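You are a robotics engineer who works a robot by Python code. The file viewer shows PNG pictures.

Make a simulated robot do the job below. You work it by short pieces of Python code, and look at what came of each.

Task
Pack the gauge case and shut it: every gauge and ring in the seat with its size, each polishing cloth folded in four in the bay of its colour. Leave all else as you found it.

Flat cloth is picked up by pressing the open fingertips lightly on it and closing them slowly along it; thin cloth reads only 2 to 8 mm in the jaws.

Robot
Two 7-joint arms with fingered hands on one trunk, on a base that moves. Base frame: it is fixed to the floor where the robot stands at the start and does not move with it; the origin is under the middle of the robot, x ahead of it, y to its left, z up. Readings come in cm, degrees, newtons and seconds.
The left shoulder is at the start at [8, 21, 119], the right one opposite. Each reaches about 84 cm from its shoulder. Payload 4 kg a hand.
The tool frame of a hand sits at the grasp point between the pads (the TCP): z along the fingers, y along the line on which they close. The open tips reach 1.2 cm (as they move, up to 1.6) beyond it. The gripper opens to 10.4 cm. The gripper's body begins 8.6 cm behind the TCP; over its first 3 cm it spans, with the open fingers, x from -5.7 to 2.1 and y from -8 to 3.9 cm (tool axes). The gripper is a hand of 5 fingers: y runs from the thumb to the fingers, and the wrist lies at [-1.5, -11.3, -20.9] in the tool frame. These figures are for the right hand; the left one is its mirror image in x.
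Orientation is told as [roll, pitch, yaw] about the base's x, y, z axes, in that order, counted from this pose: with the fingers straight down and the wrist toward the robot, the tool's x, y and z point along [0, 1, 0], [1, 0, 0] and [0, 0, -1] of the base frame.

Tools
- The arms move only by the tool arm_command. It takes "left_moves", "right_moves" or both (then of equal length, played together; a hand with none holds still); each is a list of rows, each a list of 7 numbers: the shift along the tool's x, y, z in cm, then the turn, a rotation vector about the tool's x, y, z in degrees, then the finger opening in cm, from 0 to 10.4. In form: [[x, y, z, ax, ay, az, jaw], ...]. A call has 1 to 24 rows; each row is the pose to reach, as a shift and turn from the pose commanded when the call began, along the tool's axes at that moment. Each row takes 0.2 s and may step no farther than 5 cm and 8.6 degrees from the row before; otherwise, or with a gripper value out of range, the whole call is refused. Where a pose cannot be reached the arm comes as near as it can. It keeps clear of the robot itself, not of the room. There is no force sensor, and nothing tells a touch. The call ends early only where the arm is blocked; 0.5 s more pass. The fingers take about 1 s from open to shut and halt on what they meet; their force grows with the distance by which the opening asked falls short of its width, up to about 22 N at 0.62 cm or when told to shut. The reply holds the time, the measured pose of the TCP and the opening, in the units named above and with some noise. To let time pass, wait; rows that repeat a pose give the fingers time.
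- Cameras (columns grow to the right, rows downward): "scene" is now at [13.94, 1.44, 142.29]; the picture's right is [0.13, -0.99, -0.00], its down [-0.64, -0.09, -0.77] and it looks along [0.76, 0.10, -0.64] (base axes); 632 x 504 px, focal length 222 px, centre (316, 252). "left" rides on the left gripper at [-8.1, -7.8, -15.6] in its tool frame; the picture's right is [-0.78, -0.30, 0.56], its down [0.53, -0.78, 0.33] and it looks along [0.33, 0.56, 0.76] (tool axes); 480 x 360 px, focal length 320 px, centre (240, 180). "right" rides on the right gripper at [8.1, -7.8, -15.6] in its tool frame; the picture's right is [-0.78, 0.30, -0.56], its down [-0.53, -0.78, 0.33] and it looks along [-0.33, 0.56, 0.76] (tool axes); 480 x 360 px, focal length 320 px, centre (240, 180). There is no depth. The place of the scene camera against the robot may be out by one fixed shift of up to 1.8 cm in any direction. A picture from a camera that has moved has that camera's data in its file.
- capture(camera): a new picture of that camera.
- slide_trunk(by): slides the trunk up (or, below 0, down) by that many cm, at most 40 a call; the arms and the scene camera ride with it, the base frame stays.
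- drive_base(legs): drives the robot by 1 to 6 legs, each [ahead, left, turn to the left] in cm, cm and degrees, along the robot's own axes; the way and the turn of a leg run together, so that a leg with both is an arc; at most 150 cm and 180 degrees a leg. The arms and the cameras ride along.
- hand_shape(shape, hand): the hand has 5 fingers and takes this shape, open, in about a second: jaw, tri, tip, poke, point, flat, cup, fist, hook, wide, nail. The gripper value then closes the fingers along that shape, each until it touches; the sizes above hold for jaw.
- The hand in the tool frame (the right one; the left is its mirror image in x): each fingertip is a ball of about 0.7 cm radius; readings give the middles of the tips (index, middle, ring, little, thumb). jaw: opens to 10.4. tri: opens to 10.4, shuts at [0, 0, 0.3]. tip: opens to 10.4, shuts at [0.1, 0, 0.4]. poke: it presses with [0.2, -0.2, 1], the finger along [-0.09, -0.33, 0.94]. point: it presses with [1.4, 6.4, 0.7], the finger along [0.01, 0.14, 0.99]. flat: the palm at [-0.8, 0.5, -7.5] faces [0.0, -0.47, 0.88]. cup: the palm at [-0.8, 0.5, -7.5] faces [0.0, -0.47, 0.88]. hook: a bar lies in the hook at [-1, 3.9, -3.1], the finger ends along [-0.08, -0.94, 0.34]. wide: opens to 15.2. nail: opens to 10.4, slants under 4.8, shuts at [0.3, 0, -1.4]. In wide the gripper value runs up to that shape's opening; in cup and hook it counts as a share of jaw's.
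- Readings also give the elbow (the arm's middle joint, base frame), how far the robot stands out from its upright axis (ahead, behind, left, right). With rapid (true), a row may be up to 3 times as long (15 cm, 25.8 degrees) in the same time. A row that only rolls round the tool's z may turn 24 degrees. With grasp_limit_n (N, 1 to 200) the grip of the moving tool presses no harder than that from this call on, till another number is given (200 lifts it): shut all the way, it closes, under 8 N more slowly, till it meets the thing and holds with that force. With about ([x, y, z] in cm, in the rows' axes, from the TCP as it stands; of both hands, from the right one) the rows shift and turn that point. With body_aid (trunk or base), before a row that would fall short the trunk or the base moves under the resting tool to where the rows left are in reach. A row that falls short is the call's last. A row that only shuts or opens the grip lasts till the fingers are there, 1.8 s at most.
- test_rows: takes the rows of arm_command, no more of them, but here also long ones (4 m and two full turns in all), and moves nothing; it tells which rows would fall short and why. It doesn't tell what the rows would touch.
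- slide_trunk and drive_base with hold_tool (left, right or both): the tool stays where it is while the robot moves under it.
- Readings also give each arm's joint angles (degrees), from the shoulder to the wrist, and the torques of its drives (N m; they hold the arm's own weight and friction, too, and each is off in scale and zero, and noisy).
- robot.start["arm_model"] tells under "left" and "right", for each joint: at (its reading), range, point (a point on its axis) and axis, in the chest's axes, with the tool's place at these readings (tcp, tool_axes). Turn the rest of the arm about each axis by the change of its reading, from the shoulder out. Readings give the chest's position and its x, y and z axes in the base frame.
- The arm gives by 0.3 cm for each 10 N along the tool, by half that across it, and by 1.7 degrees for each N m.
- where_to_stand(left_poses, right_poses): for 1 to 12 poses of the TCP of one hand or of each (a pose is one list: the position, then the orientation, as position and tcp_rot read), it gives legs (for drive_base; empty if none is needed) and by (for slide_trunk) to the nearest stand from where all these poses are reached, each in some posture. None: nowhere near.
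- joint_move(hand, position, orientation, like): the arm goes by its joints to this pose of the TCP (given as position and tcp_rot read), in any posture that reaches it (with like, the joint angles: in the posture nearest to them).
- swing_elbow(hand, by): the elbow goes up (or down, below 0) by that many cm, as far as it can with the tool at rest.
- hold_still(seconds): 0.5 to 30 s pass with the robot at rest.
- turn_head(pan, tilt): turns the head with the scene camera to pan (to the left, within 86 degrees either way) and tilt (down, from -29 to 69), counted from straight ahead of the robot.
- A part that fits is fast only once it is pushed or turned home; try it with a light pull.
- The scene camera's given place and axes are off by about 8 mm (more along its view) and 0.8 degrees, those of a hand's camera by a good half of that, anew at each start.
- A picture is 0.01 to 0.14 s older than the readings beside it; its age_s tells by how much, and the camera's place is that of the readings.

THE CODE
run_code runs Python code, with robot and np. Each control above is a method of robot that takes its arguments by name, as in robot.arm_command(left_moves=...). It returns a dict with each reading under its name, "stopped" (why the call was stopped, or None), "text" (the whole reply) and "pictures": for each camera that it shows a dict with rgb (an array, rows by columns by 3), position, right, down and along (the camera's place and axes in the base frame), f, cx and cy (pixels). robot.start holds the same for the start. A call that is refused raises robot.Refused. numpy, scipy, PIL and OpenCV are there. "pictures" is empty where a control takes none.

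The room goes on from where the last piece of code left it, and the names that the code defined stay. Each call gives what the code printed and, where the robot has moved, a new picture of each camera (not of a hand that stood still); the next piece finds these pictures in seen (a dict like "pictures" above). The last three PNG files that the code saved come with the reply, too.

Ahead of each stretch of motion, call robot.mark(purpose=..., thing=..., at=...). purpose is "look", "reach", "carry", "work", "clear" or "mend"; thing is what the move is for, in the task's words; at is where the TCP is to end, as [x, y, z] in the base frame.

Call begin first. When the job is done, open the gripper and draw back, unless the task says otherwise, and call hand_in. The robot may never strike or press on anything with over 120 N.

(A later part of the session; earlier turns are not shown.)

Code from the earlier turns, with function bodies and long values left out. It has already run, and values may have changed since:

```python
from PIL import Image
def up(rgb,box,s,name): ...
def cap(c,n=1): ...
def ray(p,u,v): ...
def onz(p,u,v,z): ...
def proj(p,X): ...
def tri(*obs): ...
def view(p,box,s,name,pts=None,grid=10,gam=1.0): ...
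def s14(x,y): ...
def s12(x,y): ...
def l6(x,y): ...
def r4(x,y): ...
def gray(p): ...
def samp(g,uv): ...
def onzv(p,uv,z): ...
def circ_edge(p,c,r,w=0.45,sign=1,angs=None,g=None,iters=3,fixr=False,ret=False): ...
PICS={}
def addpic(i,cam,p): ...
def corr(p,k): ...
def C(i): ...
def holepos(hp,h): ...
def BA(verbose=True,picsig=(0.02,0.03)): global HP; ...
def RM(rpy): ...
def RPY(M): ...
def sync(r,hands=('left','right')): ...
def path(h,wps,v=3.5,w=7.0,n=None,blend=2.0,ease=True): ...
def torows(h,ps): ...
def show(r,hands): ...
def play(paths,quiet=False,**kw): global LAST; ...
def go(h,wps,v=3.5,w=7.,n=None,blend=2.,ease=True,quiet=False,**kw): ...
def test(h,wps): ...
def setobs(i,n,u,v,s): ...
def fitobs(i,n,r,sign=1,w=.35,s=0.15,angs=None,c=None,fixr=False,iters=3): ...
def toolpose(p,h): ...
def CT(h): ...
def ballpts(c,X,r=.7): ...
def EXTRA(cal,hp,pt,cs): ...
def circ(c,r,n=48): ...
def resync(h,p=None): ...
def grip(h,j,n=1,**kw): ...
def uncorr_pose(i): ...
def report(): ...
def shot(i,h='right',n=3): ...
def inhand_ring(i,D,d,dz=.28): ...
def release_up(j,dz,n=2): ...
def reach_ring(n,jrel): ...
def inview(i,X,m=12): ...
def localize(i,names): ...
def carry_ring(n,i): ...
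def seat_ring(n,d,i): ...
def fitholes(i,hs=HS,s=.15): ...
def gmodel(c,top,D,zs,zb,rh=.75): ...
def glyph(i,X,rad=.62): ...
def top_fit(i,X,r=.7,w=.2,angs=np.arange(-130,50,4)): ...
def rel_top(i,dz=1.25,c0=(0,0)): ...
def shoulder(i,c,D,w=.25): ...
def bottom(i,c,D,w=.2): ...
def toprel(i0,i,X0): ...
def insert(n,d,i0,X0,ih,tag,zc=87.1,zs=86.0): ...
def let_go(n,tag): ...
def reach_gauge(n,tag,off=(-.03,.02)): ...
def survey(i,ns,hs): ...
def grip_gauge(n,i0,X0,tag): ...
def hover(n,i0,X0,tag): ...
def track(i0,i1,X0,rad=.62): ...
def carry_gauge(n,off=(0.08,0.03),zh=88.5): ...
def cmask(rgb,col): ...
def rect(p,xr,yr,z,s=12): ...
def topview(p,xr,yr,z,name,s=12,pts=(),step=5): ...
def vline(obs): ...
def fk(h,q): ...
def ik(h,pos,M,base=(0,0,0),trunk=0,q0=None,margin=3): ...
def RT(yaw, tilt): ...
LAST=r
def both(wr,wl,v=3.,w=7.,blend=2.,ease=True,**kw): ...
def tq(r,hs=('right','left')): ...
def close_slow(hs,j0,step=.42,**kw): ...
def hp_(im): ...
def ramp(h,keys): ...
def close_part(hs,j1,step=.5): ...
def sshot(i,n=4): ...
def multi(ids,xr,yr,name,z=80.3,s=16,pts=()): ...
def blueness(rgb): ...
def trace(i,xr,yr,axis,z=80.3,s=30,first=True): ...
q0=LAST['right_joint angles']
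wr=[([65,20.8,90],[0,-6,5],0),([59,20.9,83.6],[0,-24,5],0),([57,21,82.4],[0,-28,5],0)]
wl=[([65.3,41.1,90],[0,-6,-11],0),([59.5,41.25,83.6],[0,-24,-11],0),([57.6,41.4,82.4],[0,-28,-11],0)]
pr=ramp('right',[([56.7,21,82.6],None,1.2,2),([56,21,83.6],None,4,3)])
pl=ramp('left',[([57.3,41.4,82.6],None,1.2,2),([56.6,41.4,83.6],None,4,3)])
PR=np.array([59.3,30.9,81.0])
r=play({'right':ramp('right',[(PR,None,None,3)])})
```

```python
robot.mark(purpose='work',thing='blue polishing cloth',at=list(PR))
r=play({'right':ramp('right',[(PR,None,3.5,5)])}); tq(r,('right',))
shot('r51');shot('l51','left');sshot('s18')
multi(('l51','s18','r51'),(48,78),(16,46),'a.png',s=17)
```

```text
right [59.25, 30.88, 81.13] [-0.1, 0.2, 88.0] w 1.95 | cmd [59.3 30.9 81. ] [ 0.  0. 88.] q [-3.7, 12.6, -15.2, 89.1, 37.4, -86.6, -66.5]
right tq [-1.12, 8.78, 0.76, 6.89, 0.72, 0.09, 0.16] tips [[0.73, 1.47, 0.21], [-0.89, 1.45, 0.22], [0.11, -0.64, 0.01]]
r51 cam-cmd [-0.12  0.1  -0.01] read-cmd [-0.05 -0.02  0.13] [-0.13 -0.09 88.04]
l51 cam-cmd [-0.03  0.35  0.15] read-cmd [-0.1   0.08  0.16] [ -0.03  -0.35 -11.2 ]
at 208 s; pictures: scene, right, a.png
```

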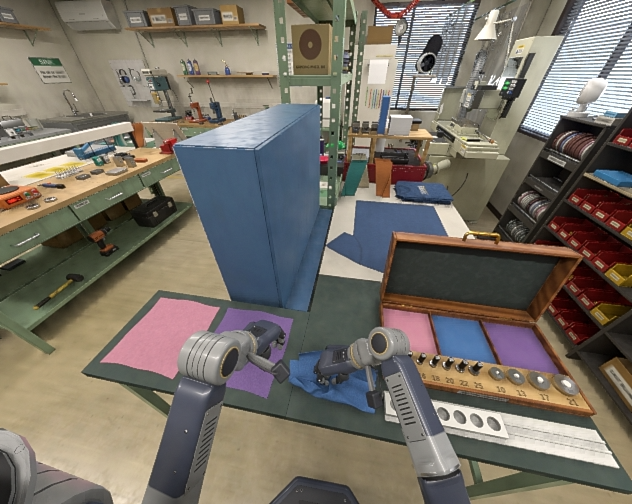

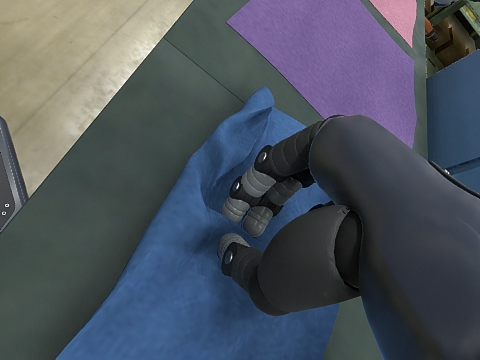

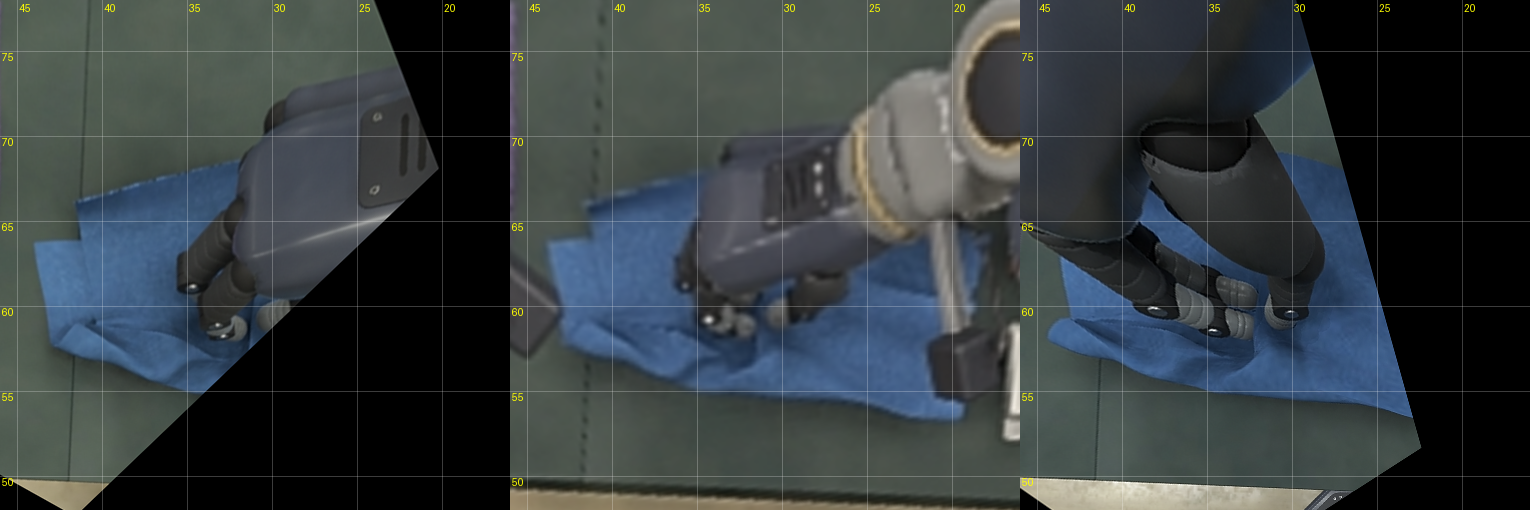

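```python
robot.mark(purpose='mend',thing='blue polishing cloth',at=[60.7,20.9,81])
r=play({'right':ramp('right',[(PR,None,6.5,2),(PR+[0,0,2.5],None,6.5,2)])},quiet=True)
r=both([([59.8,27,87],[0,0,60],6.5),([60.7,20.9,85.5],[0,-1,5],6.5)],[([59,45,91],None,6.5),([61.8,40.3,85.5],[0,-1,-11],6.5)],v=3,w=7.5,blend=1)
shot('r52');shot('l52','left');sshot('s19')
multi(('l52','s19','r52'),(48,78),(16,46),'a.png',s=17)
```

```text
right [60.6, 21.02, 85.48] [0.2, -1.1, 5.0] w 6.31 | cmd [60.7 20.9 85.5] [ 0. -1.  5.] q [-4.7, -6.2, -15.9, 115.6, -11.3, -72.6, 14.6]
left [61.83, 40.35, 85.6] [-0.2, -0.9, -11.2] w 6.51 | cmd [61.8 40.3 85.5] [  0.  -1. -11.] q [-10.6, -3.3, -8.3, 113.5, -5.3, -72.5, 7.5]
r52 cam-cmd [-0.06  0.03  0.06] read-cmd [-0.1   0.12 -0.02] [ 0.03 -1.15  4.98]
l52 cam-cmd [0.07 0.14 0.13] read-cmd [0.03 0.05 0.1 ] [ -0.14  -1.05 -11.2 ]
at 214 s; pictures: scene, right, left, a.png
```

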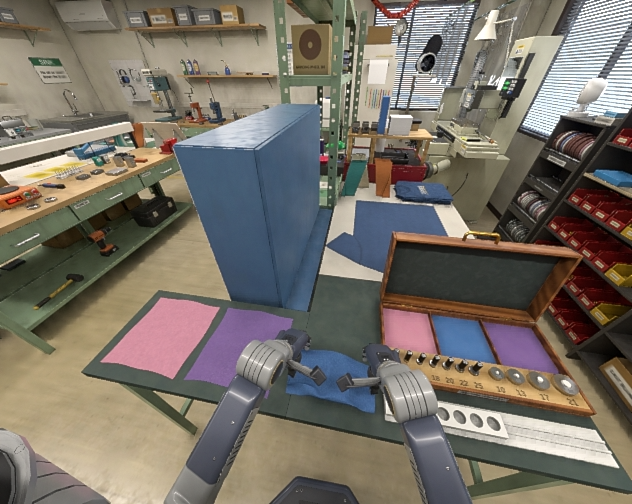

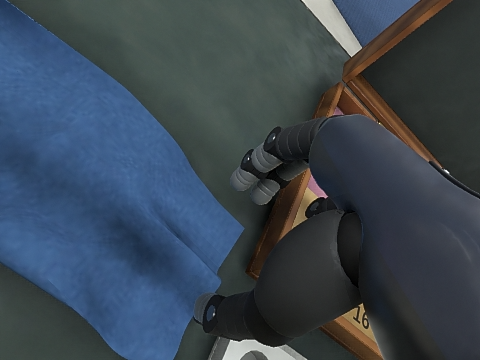

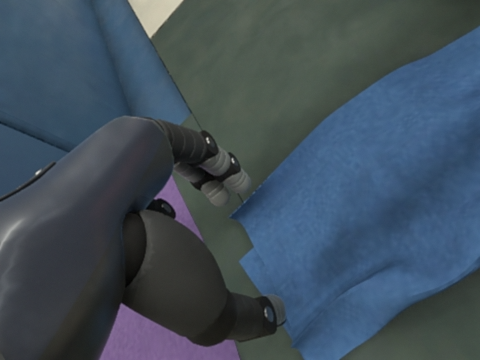

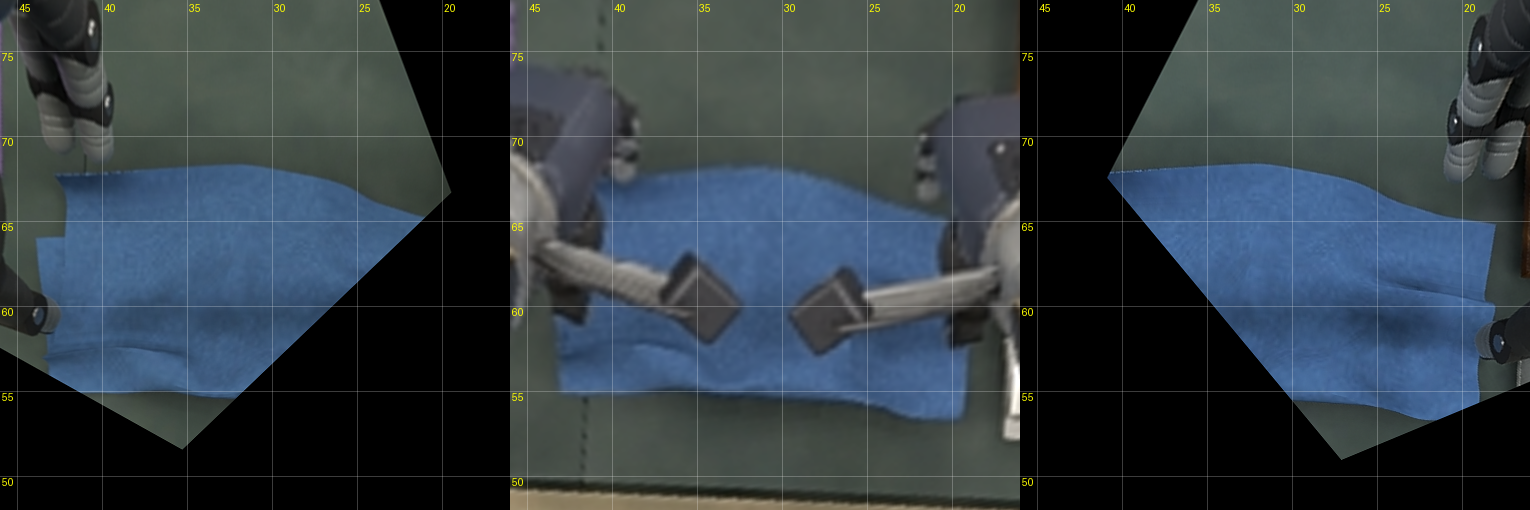

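```python
sshot('s20'); shot('r53','right'); shot('l53','left')
multi(('s20','r53','l53'),(45,75),(12,50),'a.png',s=14)
Image.fromarray(np.hstack([C('l53')['rgb'],C('r53')['rgb']])).resize((1600,600)).save('b.png')
view(C('s20'),(0,100,632,504),2.4,'c.png',grid=50)
```

```text
r53 cam-cmd [-0.06  0.03  0.06] read-cmd [-0.1   0.12 -0.02] [ 0.03 -1.15  4.98]
l53 cam-cmd [0.07 0.14 0.13] read-cmd [0.03 0.05 0.1 ] [ -0.14  -1.05 -11.2 ]
at 214 s; pictures: a.png, b.png, c.png
```

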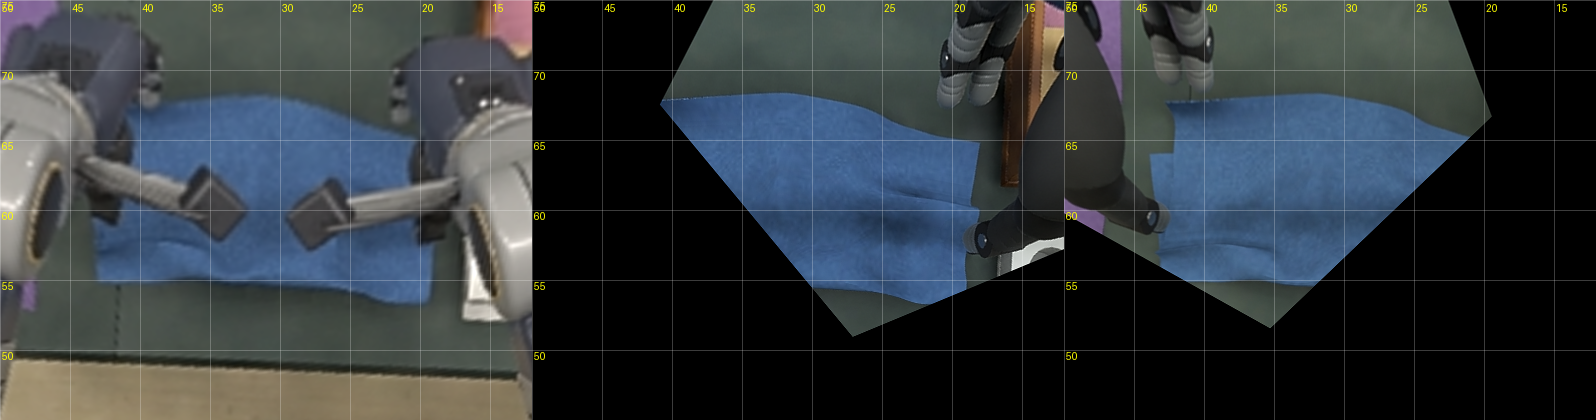

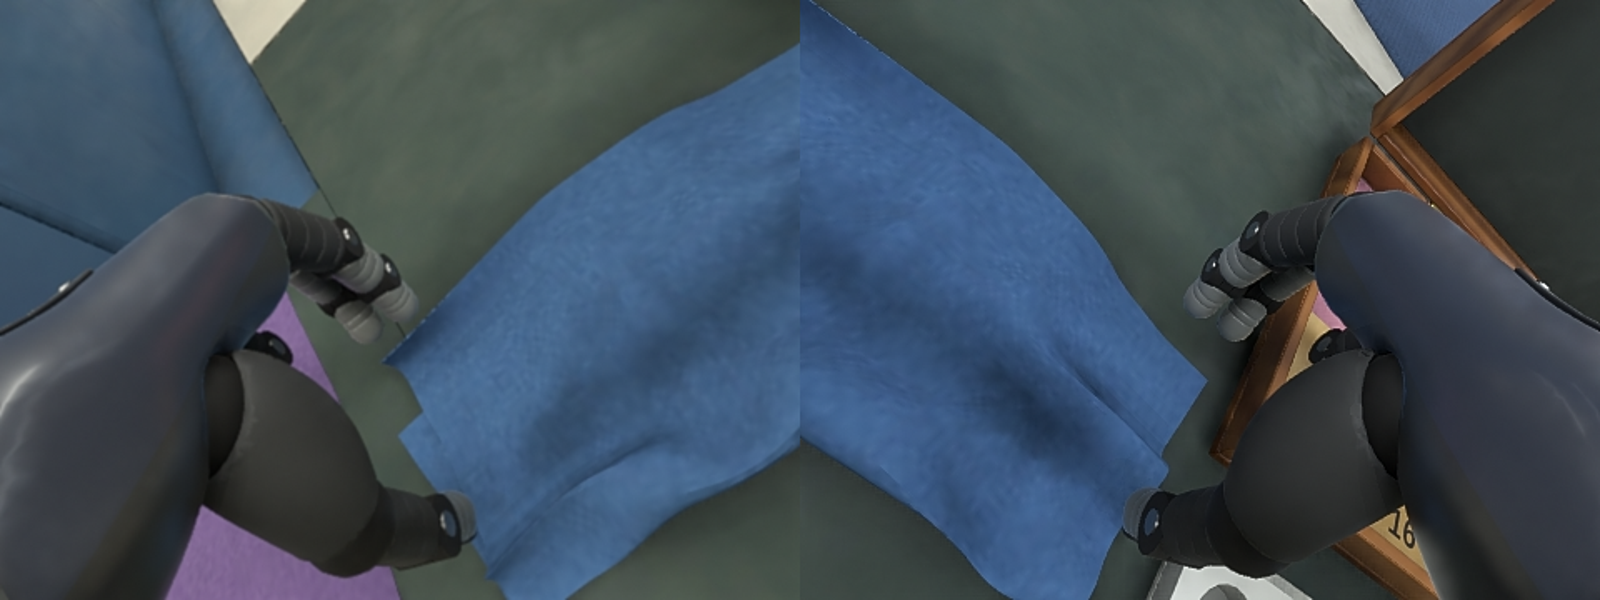

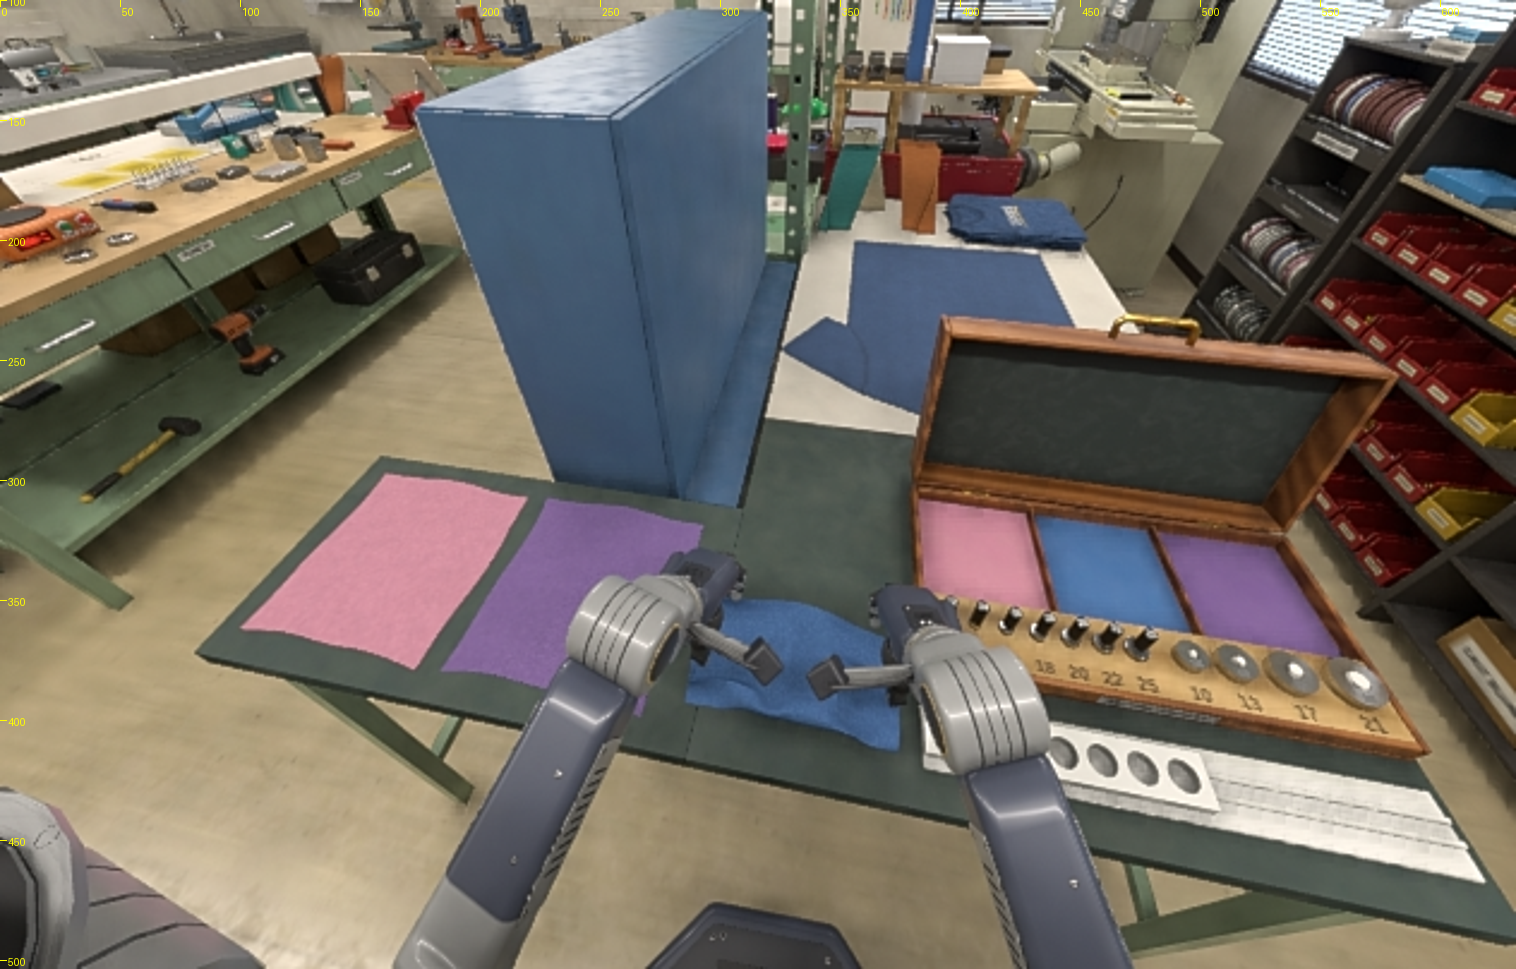

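```python
b=(20.2,31,0)
print(LAST['text'][:1500])
for h,y,yaw in(('right',20.9,5),('left',40.3,-11)):
    q=np.array(LAST[h+'_joints']) if h+'_joints' in LAST else None
    for p,pit in(((60,y,92),-5),((58,y,103),-20),((51,y,103),-30),((51,y,100),-30),((60,y,92),-15),((70,y,83),-1)):
        e,q,P=ik(h,p,[0,pit,yaw],b,5,q)
        print(h,p,pit,round(e,2),q.round(0))
```

```text
clock: 214.1
left_position: [61.83, 40.35, 85.6]
left_tcp_rot: [-0.2, -0.9, -11.2]
left_grip_width: 6.51
left_shape: tri
left_fingertips: [[-0.89, 3.89, 0.42], [0.9, 3.97, 0.4], [2.61, -0.66, -5.44], [3.53, -0.8, -6.13], [0.1, -4.0, 0.29]]
left_joint angles: [-10.6, -3.3, -8.3, 113.5, -5.3, -72.5, 7.5]
left_joint torques: [-0.3, 4.44, 0.14, 6.32, -0.12, 0.84, 0.01]
left_elbow: [24.65, 52.82, 94.34]
right_position: [60.6, 21.02, 85.48]
right_tcp_rot: [0.2, -1.1, 5.0]
right_grip_width: 6.31
right_shape: tri
right_fingertips: [[0.85, 3.92, 0.4], [-0.9, 3.9, 0.34], [-2.49, -0.68, -5.56], [-3.63, -0.77, -6.19], [0.01, -4.01, 0.3]]
right_joint angles: [-4.7, -6.2, -15.9, 115.6, -11.3, -72.6, 14.6]
right_joint torques: [-0.69, 5.97, 0.32, 6.96, -0.21, 0.68, 0.13]
right_elbow: [22.97, 9.26, 94.4]
left joints allow a turn about the tool's z of: [230.0, -80.0]
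right joints allow a turn about the tool's z of: [70.0, -240.0]
trunk travel left (down, up): [-61.5, 22.5]
robot x, y, heading: [20.22, 30.78, 0.1]
stands out: [48.9, 27.0, 28.5, 28.1]
chest position: [20.12, 31.09, 123.96]
chest axes: [[1.0, -0.0008, -0.0014], [0.0008, 1.0, 0.0], [0.0014, 0.0, 1.0]]
head pan, tilt: [7.7, 39.8]
right (60, 20.9, 92) -5 0.0 [ -2.  -4. -21. 126. -13. -82.  15.]
right (58, 20.9, 103) -20 0.0 [ -7.  -1. -26. 143. -23. -88.  16.]
right (51, 20.9, 103) -30 2.55 [-26. -36. -33. 144. -68. -61.  47.]
right (51, 20.9, 100) -30 0.59 [-28. -43. -25. 144. -64. -51.  50.]
right (60, 20.9, 92) -15 0.0 [-18. -14.  -8. 128. -19. -65.  20.]
right (70, 20.9, 83) -1 0.0 [-13.   9.  -3.  96.  -7. -68.  11.]
left (60, 40.3, 92) -5 0.0 [ -7.  -3. -14. 125.  -8. -81.   9.]
left (58, 40.3, 103) -20 0.0 [-11.  -2. -18. 143. -15. -86.  10.]
left (51, 40.3, 103) -30 3.22 [-104.  -36.   21.  144.  -55.  -90.   68.]
left (51, 40.3, 100) -30 1.08 [-104.  -45.   20.  144.  -53.  -87.   77.]
left (60, 40.3, 92) -15 0.0 [-104.  -36.   57.  128.   -9.  -70.   52.]
left (70, 40.3, 83) -1 0.0 [-60.  15.  54.  95.  -8. -66.  -8.]
at 214 s; pictures: none, as the robot has not moved
```

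```python
robot.mark(purpose='mend',thing='blue polishing cloth',at=[60.7,20.9,81])
r0=LAST
r=play({'right':ramp('right',[((60.7,20.9,82.2),None,None,2),((60.7,20.9,81.0),None,None,3)]),
        'left':ramp('left',[((62.6,40.2,82.2),None,None,2),((62.6,40.2,80.95),None,None,3)])})
tq(r0);tq(r)
```

```text
right [60.64, 21.08, 81.31] [0.1, -1.1, 5.0] w 6.31 | cmd [60.7 20.9 81. ] [ 0. -1.  5.] q [-4.4, -9.1, -15.1, 109.2, -11.8, -63.4, 15.2]
left [62.64, 40.33, 81.37] [-0.2, -0.9, -11.1] w 6.56 | cmd [62.6  40.2  80.95] [ -0.  -1. -11.] q [-10.3, -4.7, -8.0, 105.8, -5.4, -63.6, 7.8]
right tq [-0.69, 5.97, 0.32, 6.96, -0.21, 0.68, 0.13] tips [[0.85, 3.92, 0.4], [-0.9, 3.9, 0.34], [0.01, -4.01, 0.3]]
left tq [-0.3, 4.44, 0.14, 6.32, -0.12, 0.84, 0.01] tips [[-0.89, 3.89, 0.42], [0.9, 3.97, 0.4], [0.1, -4.0, 0.29]]
right tq [-1.05, 4.27, 0.17, 5.46, -0.3, 0.27, 0.05] tips [[0.85, 3.92, 0.4], [-0.9, 3.9, 0.34], [0.01, -4.01, 0.3]]
left tq [-0.57, 3.14, 0.06, 4.75, -0.1, 0.39, 0.02] tips [[-0.89, 3.89, 0.42], [0.9, 3.97, 0.4], [0.1, -4.0, 0.29]]
at 216 s; pictures: scene, right, left
```

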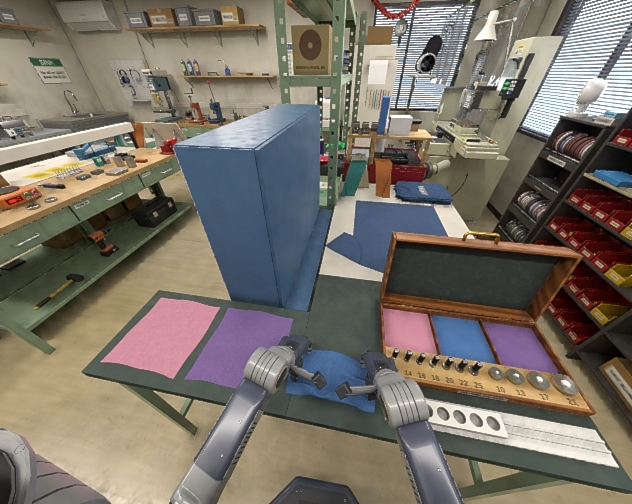

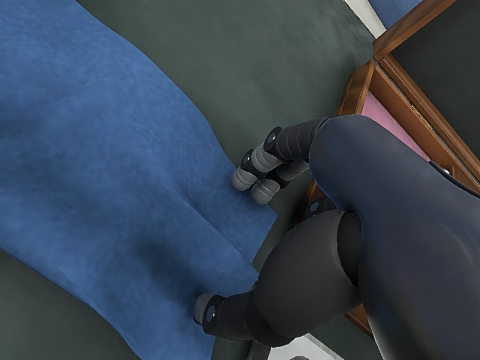

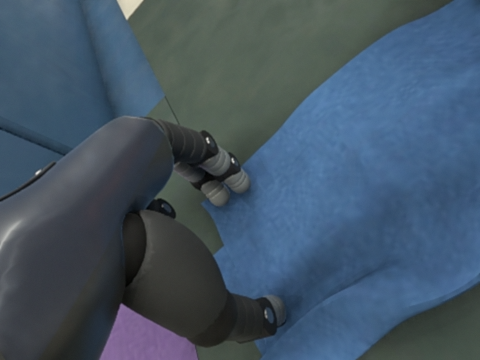

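```python
r=play({'right':ramp('right',[((60.7,20.9,80.9),None,0,11),(None,None,0,1)]),
        'left':ramp('left',[((62.6,40.2,80.9),None,0,11),(None,None,0,1)])})
tq(r)
robot.mark(purpose='mend',thing='blue polishing cloth',at=[62,20.6,92])
r=both([((61.5,20.6,92),[0,-5,5],0)],[((62.6,40.5,92),[0,-5,-11],0)],v=2.0)
```

```text
right [60.75, 21.0, 81.19] [0.1, -1.3, 5.1] w 0.7 | cmd [60.7 20.9 80.9] [ 0. -1.  5.] q [-4.3, -9.5, -15.0, 109.1, -11.9, -62.8, 15.1]
left [62.39, 40.35, 81.17] [-0.3, -1.2, -11.2] w 0.83 | cmd [62.6 40.2 80.9] [ -0.  -1. -11.] q [-10.3, -5.1, -8.0, 105.9, -5.3, -62.9, 7.7]
right tq [-0.96, 3.52, -0.1, 5.69, -0.37, 0.06, 0.1] tips [[0.8, 0.85, 0.26], [-1.02, 0.85, 0.29], [0.1, -0.4, 0.02]]
left tq [-0.52, 2.7, -0.13, 4.77, -0.28, 0.38, 0.01] tips [[-0.76, 1.08, 0.31], [0.85, 0.72, 0.15], [-0.14, -0.16, -0.08]]
right [61.34, 20.8, 92.1] [0.2, -4.9, 5.0] w 0.44 | cmd [61.5 20.6 92. ] [-0. -5.  5.] q [-5.1, -0.5, -16.0, 123.5, -10.7, -82.3, 13.5]
left [62.52, 40.76, 92.09] [0.1, -5.1, -11.0] w 0.61 | cmd [62.6 40.5 92. ] [ -0.  -5. -11.] q [-10.6, 1.8, -8.5, 121.4, -5.4, -81.3, 7.0]
at 225 s; pictures: scene, right, left
```

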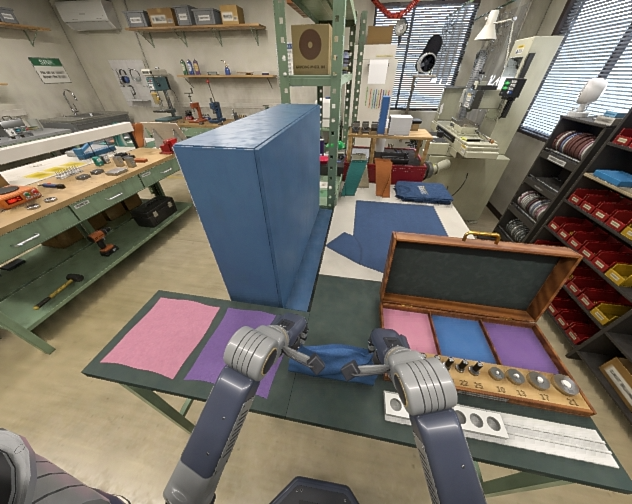

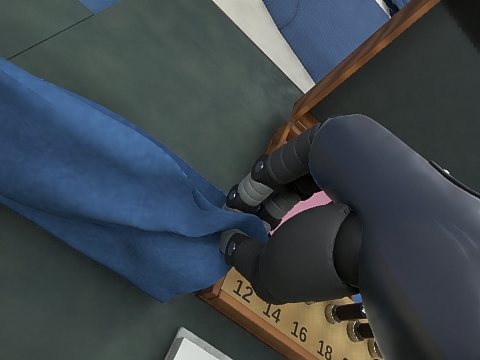

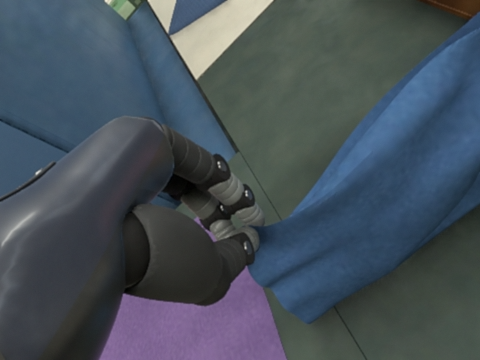

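```python
robot.mark(purpose='mend',thing='blue polishing cloth',at=[66,21,102])
r=both([((66,21.0,102),[0,-15,5],0)],[((66.5,41.0,102),[0,-15,-11],0)],v=2.2)
sshot('s21'); shot('r54','right'); shot('l54','left')
view(C('s21'),(220,290,440,440),5,'c.png',grid=20)
```

```text
right [65.75, 21.04, 102.01] [0.0, -15.2, 4.9] w 0.44 | cmd [ 66.  21. 102.] [  0. -15.   5.] q [-6.1, 15.8, -15.9, 126.7, -10.2, -91.5, 13.3]
left [66.44, 41.11, 102.17] [-0.2, -15.2, -11.0] w 0.61 | cmd [ 66.5  41.  102. ] [ -0. -15. -11.] q [-9.3, 16.1, -7.0, 126.1, -2.7, -90.0, 4.7]
r54 cam-cmd [-0.15 -0.06 -0.  ] read-cmd [-0.25  0.04  0.01] [ -0.05 -15.12   4.95]
l54 cam-cmd [-0.07  0.09  0.08] read-cmd [-0.06  0.11  0.17] [ -0.14 -15.07 -10.89]
at 227 s; pictures: scene, right, left, c.png
```

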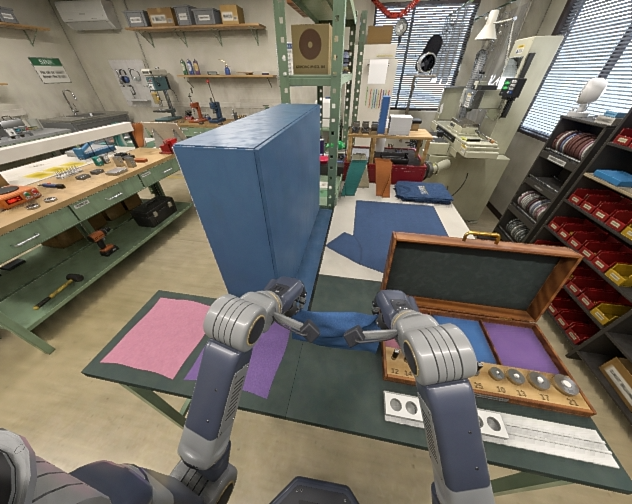

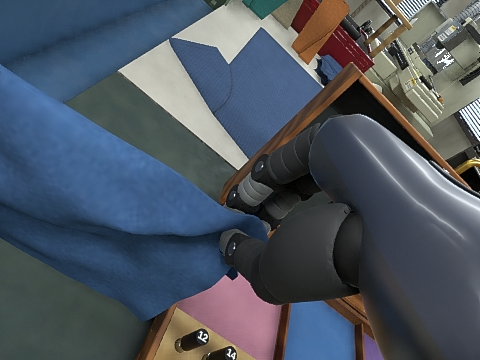

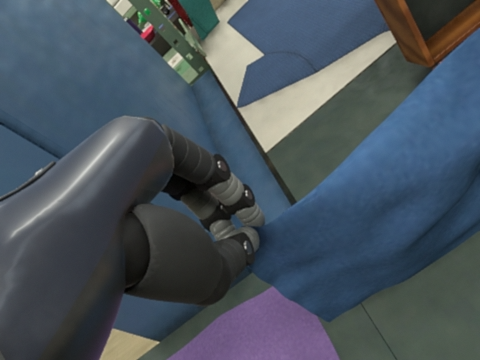

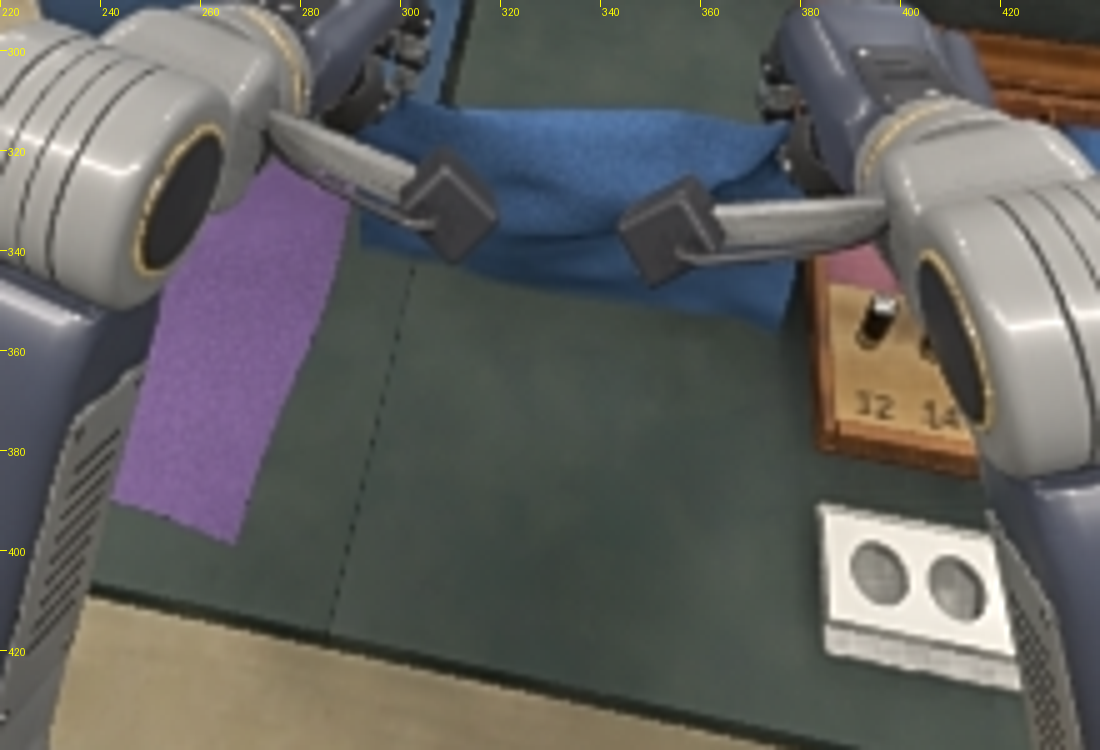

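```python
print(tri((C('s21'),376,355),(C('r54'),142,320)))
print(tri((C('s21'),292,339),(C('l54'),329,321)))
Image.fromarray(np.hstack([C('l54')['rgb'],C('r54')['rgb']])).resize((1920,720),Image.BICUBIC).save('b.png')
for bx in (5,0,-3):
  b=(bx,31,0)
  for h,y,yaw in(('right',21,5),('left',42,-11)):
    q=np.array(LAST[h+'_joint angles'])
    for p,pit in(((72,y,83),-1),((72,y,83),-20),((54,y,84),-50),((48,y,81),-50),((48,y,81),-60),((50,y,106),-40)):
        e,q,P=ik(h,p,[0,pit,yaw],b,5,q)
        print(bx,h,p,pit,round(e,2),q.round(0))
```

```text
(array([66.79, 18.7 , 84.12]), array([0.07, 0.07]))
(array([67.91, 43.76, 84.93]), array([0.05, 0.05]))
5 right (72, 21, 83) -1 0.0 [ -5.  42. -10.  52.   1. -55.  10.]
5 right (72, 21, 83) -20 0.0 [ -5.  28. -10.  63.  -8. -35.  15.]
5 right (54, 21, 84) -50 0.0 [ 25. -20. -30.  89.  -1.  15.  -9.]
5 right (48, 21, 81) -50 0.0 [ 17. -28. -22.  87.  -4.  26.  -7.]
5 right (48, 21, 81) -60 0.0 [ 17. -25. -22.  77.  -4.  43.  -6.]
5 right (50, 21, 106) -40 0.0 [ 16.  -8. -40. 135. -25. -53.  14.]
5 left (72, 42, 83) -1 0.0 [ -6.  41.  -4.  52.   4. -55.  -3.]
5 left (72, 42, 83) -20 0.0 [ -5.  27.  -4.  63.   6. -34.  -5.]
5 left (54, 42, 84) -50 0.0 [-10. -17.  -2.  89.   3.  14.  -3.]
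5 left (48, 42, 81) -50 0.0 [ -8. -26.  -5.  88.   4.  24.  -5.]
5 left (48, 42, 81) -60 0.0 [ -9. -23.  -4.  78.   3.  42.  -4.]
5 left (50, 42, 106) -40 0.0 [ -8.  -8.  -7. 136.  -5. -52.   3.]
0 right (72, 21, 83) -1 0.0 [ -7.  54.  -9.  30.   2. -47.   8.]
0 right (72, 21, 83) -20 0.0 [ -6.  38.  -8.  47.  -7. -29.  14.]
0 right (54, 21, 84) -50 0.0 [ 31.  -9. -40.  82.  20.  13. -25.]
0 right (48, 21, 81) -50 0.0 [ 16. -18. -25.  83.   9.  22. -16.]
0 right (48, 21, 81) -60 0.0 [ 13. -15. -24.  73.   6.  39. -12.]
0 right (50, 21, 106) -40 0.0 [  5.   4. -27. 127. -19. -56.  17.]
0 left (72, 42, 83) -1 0.0 [ -6.  54.  -3.  30.   5. -46.  -5.]
0 left (72, 42, 83) -20 0.0 [ -5.  38.  -3.  47.   9. -29.  -8.]
0 left (54, 42, 84) -50 0.0 [-14.  -7.   4.  83.  -2.  12.   2.]
0 left (48, 42, 81) -50 0.0 [ -9. -17.  -3.  83.   2.  20.  -3.]
0 left (48, 42, 81) -60 0.0 [-10. -15.  -2.  73.   1.  38.  -2.]
0 left (50, 42, 106) -40 0.0 [-10.   2.  -2. 128.  -1. -53.   1.]
-3 right (72, 21, 83) -1 0.01 [ -8.  66.  -6.   7.   1. -36.   7.]
-3 right (72, 21, 83) -20 0.0 [ -7.  46.  -5.  35.  -7. -24.  13.]
-3 right (54, 21, 84) -50 0.0 [ -4.  -1. -12.  77.  45.  15. -44.]
-3 right (48, 21, 81) -50 0.0 [-10. -11.  -8.  79.  36.  23. -35.]
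-3 right (48, 21, 81) -60 0.0 [-15.  -9.  -5.  69.  23.  39. -21.]
-3 right (50, 21, 106) -40 0.0 [-19.   9.   1. 121. -16. -54.  12.]
-3 left (72, 42, 83) -1 0.01 [ -6.  67.  -1.   7.   5. -36.  -7.]
-3 left (72, 42, 83) -20 0.0 [ -6.  46.  -1.  35.  11. -24. -12.]
-3 left (54, 42, 84) -50 0.0 [-11.  -2.   2.  78. -11.  11.  11.]
-3 left (48, 42, 81) -50 0.0 [ -5. -12.  -5.  80.  -4.  19.   3.]
-3 left (48, 42, 81) -60 0.0 [-5. -9. -5. 70. -2. 36.  1.]
-3 left (50, 42, 106) -40 0.0 [ -5.   8.  -6. 122.   1. -53.   0.]
at 227 s; pictures: b.png
```

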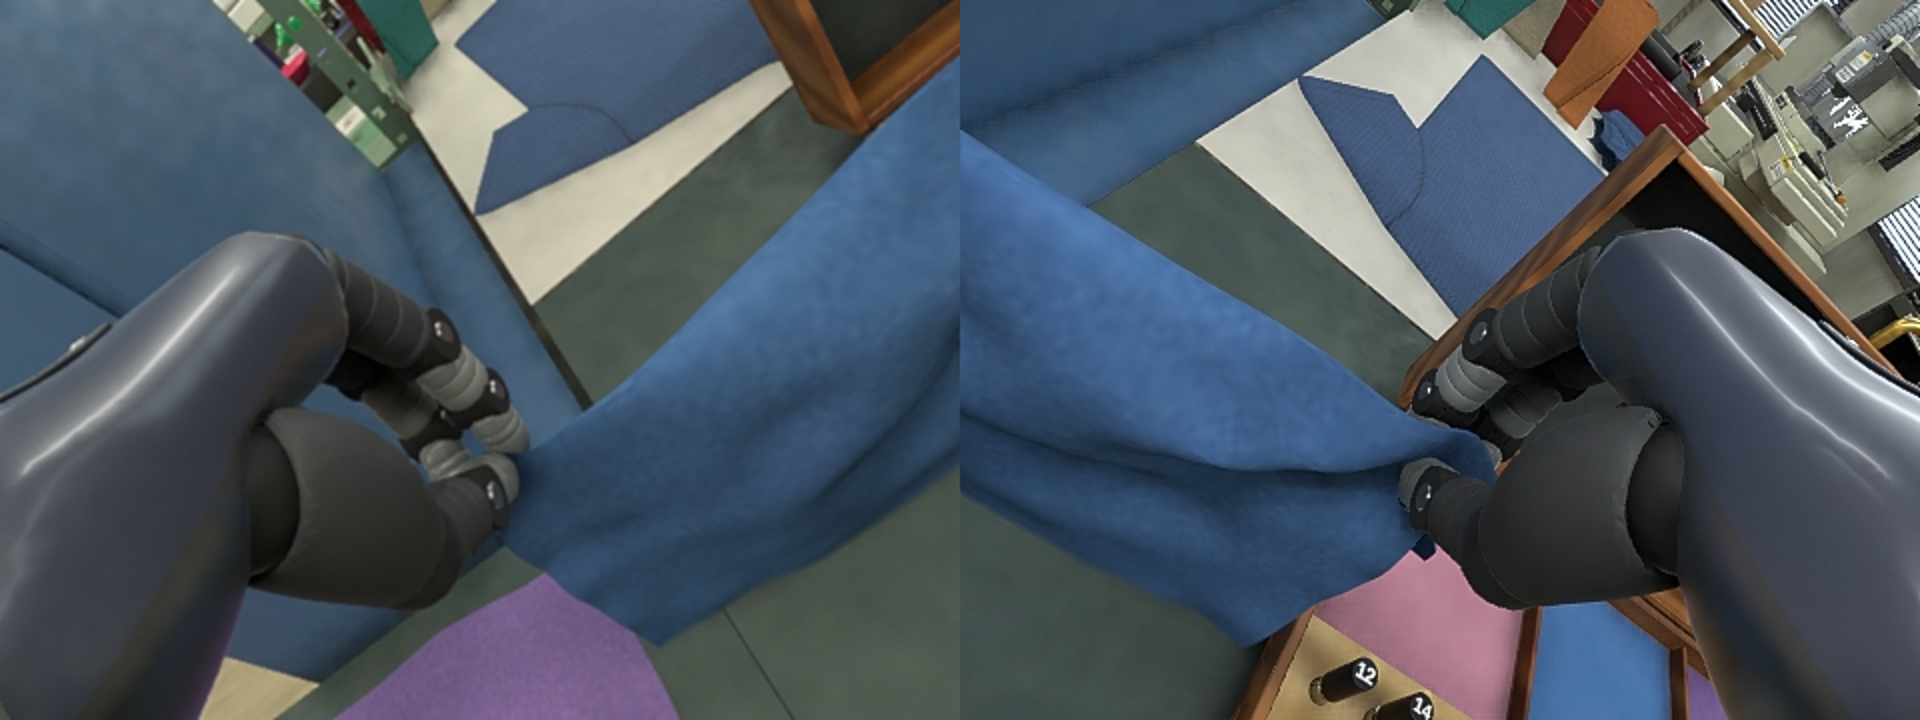

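```python
def drive(legs,**kw):
    global LAST
    b0=np.array(LAST['robot x, y, heading']); 
    r=robot.drive_base(legs=legs,**kw); LAST=r
    print('drive',b0,'->',r['robot x, y, heading'],r['stopped'])
    if 'hold_tool' not in kw: sync(r)
    else:
        sync(r,[h for h in('left','right') if kw['hold_tool'] not in(h,'both')])
    for h in('right','left'): print(h,r[h+'_position'],r[h+'_tcp_rot'],r[h+'_grip_width'])
    return r
robot.mark(purpose='mend',thing='blue polishing cloth',at=[49,21.8,102])
r=drive([[-17,0.8,0]])
sshot('s22'); shot('r55','right'); shot('l55','left')
view(C('s22'),(220,290,440,440),5,'c.png',grid=20)
```

```text
drive [20.22 30.78  0.1 ] -> [3.05, 31.77, -0.1] None
right [48.98, 21.85, 102.07] [0.0, -15.1, 4.9] 0.41
left [49.59, 42.06, 102.19] [-0.2, -15.1, -11.0] 0.61
r55 cam-cmd [ 0.1  -0.04  0.03] read-cmd [0. 0. 0.] [ -0.1  -15.19   5.03]
l55 cam-cmd [ 0.02 -0.18 -0.02] read-cmd [0. 0. 0.] [ -0.13 -15.28 -11.05]
at 229 s; pictures: scene, right, left, c.png
```

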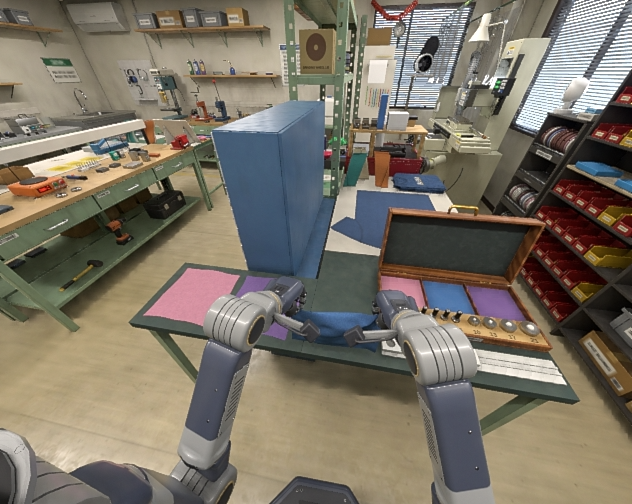

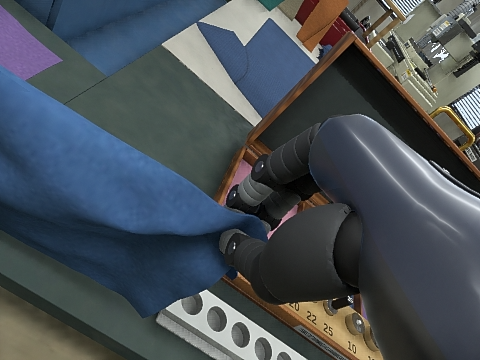

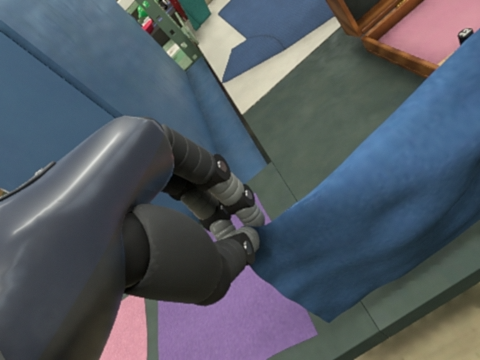

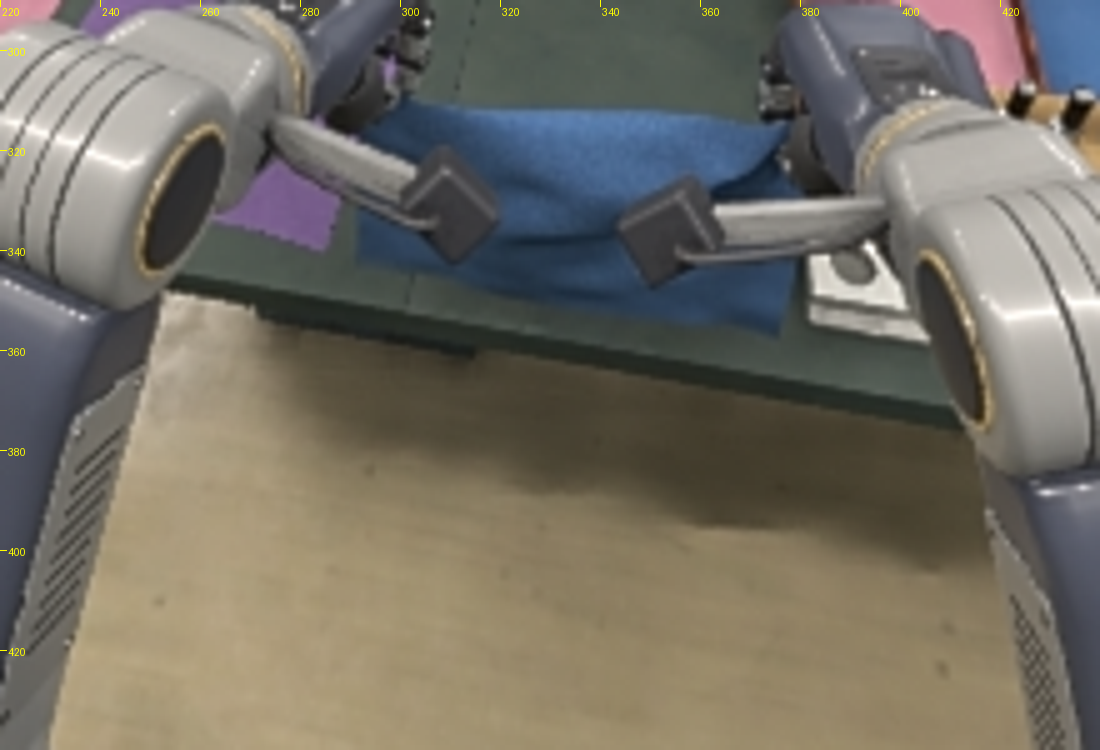

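```python
robot.mark(purpose='mend',thing='blue polishing cloth',at=[66.5,21.4,82.6])
r=both([((48.9,21.7,99.2),[0,-15,5],0),((66.3,21.3,83.6),[0,-3,5],0),((66.6,21.3,82.4),[0,-1,5],0)],
       [((49.5,42.0,98.6),[0,-15,-11],0),((66.5,41.7,83.6),[0,-3,-11],0),((66.8,41.7,82.4),[0,-1,-11],0)],v=2.0,blend=1.5)
sshot('s23'); shot('r56','right'); shot('l56','left')
multi(('s23','r56','l56'),(42,78),(12,50),'a.png',s=14)
```

```text
right [66.45, 21.25, 82.42] [-0.2, -1.3, 5.2] w 0.46 | cmd [66.6 21.3 82.4] [ 0. -1.  5.] q [-3.6, 33.3, -11.6, 63.9, -0.2, -58.6, 10.4]
left [66.71, 41.61, 82.4] [-0.2, -0.9, -11.2] w 0.61 | cmd [66.8 41.7 82.4] [  0.  -1. -11.] q [-6.8, 34.2, -4.9, 62.1, 2.9, -58.1, 0.0]
r56 cam-cmd [-0.12  0.08 -0.07] read-cmd [-0.15 -0.05  0.02] [-0.24 -1.34  5.15]
l56 cam-cmd [ 0.05 -0.22 -0.05] read-cmd [-0.09 -0.09 -0.  ] [ -0.12  -1.04 -11.26]
at 234 s; pictures: scene, right, left, a.png
```

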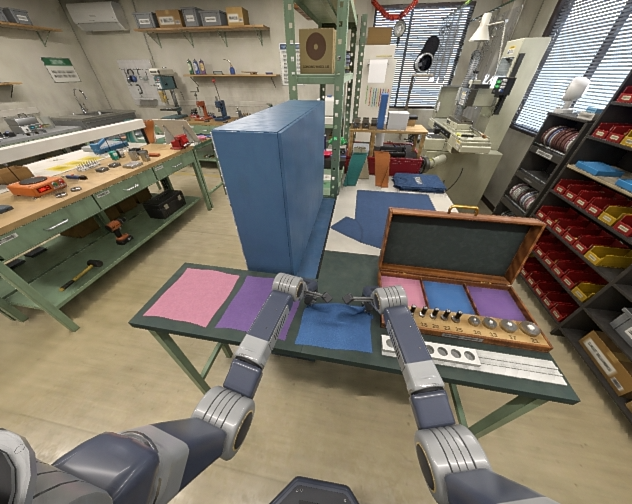

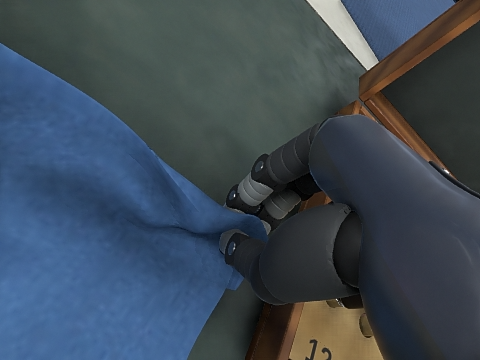

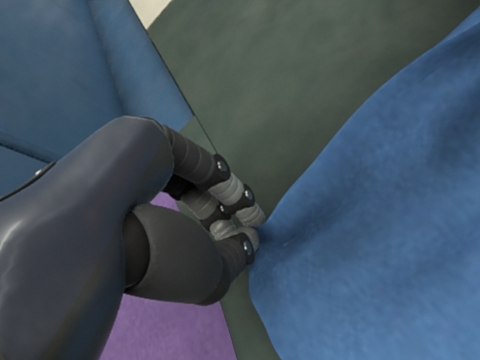

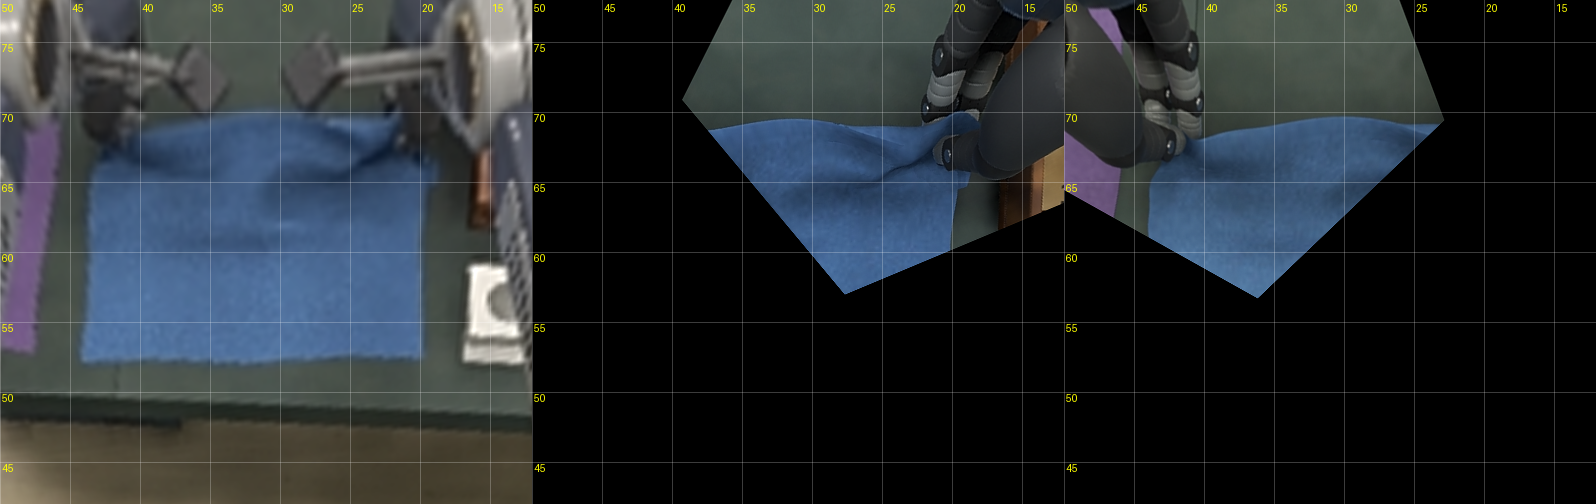

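```python
def FT(pf,th,yaw,j):
    M=RM([0,-th,yaw]); return (np.array(pf,float)-M@np.array([0,j/2+0.66,0.38]),M,j)
def tipsw(r,h):
    M=RM(r[h+'_tcp_rot']); return (np.array(r[h+'_fingertips'])[[0,1,4]]@M.T+np.array(r[h+'_position']))
robot.mark(purpose='clear',thing='blue polishing cloth',at=[66.6,21.3,86])
r=play({'right':ramp('right',[((66.6,21.3,82.6),None,4,3)]),'left':ramp('left',[((66.8,41.7,82.6),None,4,3)])},quiet=True)
robot.mark(purpose='reach',thing='blue polishing cloth',at=list(FT((55.1,21.7,83),30,2,8)[0].round(1)))
r=both([((66,21.4,88.5),[0,-4,5],6),FT((54.5,21.7,89.5),30,2,8),FT((54.9,21.7,83),30,2,8)],
       [((66,41.9,88.5),[0,-4,-11],6),FT((54.5,42.4,89.5),30,-8,8),FT((54.9,42.4,83),30,-8,8)],v=3.0,blend=2.5)
tq(r); print(tipsw(r,'right'),tipsw(r,'left'))
sshot('s24'); shot('r57','right'); shot('l57','left')
multi(('s24','r57','l57'),(42,78),(12,50),'a.png',s=14)
```

```text
right [50.71, 21.55, 80.95] [-0.1, -30.1, 2.3] w 7.82 | cmd [50.68 21.55 81.  ] [  0. -30.   2.] q [0.8, -14.8, -18.3, 96.3, -47.4, -21.1, 46.8]
left [50.61, 42.97, 80.84] [-0.1, -30.4, -7.9] w 7.88 | cmd [50.72 42.99 81.  ] [  0. -30.  -8.] q [-2.8, -15.3, -10.0, 97.0, -20.0, -15.3, 18.7]
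right tq [-0.91, 4.98, -0.59, 8.5, -0.49, 0.77, 0.12] tips [[0.88, 4.82, 0.35], [-0.76, 4.77, 0.35], [0.06, -4.75, 0.22]]
left tq [-0.48, 3.2, -0.18, 7.32, -0.18, 1.19, 0.05] tips [[-0.95, 4.65, 0.38], [0.84, 4.64, 0.43], [0.04, -4.86, 0.26]]
[[55.02 22.6  83.06]
 [55.04 20.96 83.04]
 [46.71 21.45 78.38]] [[54.64 41.45 82.87]
 [54.91 43.22 82.82]
 [46.59 43.57 78.16]]
r57 cam-cmd [0.02 0.02 0.07] read-cmd [ 0.03 -0.   -0.05] [ -0.16 -30.23   2.24]
l57 cam-cmd [-0.06 -0.22 -0.04] read-cmd [-0.11 -0.02 -0.16] [ -0.01 -30.37  -8.02]
at 239 s; pictures: scene, right, left, a.png
```

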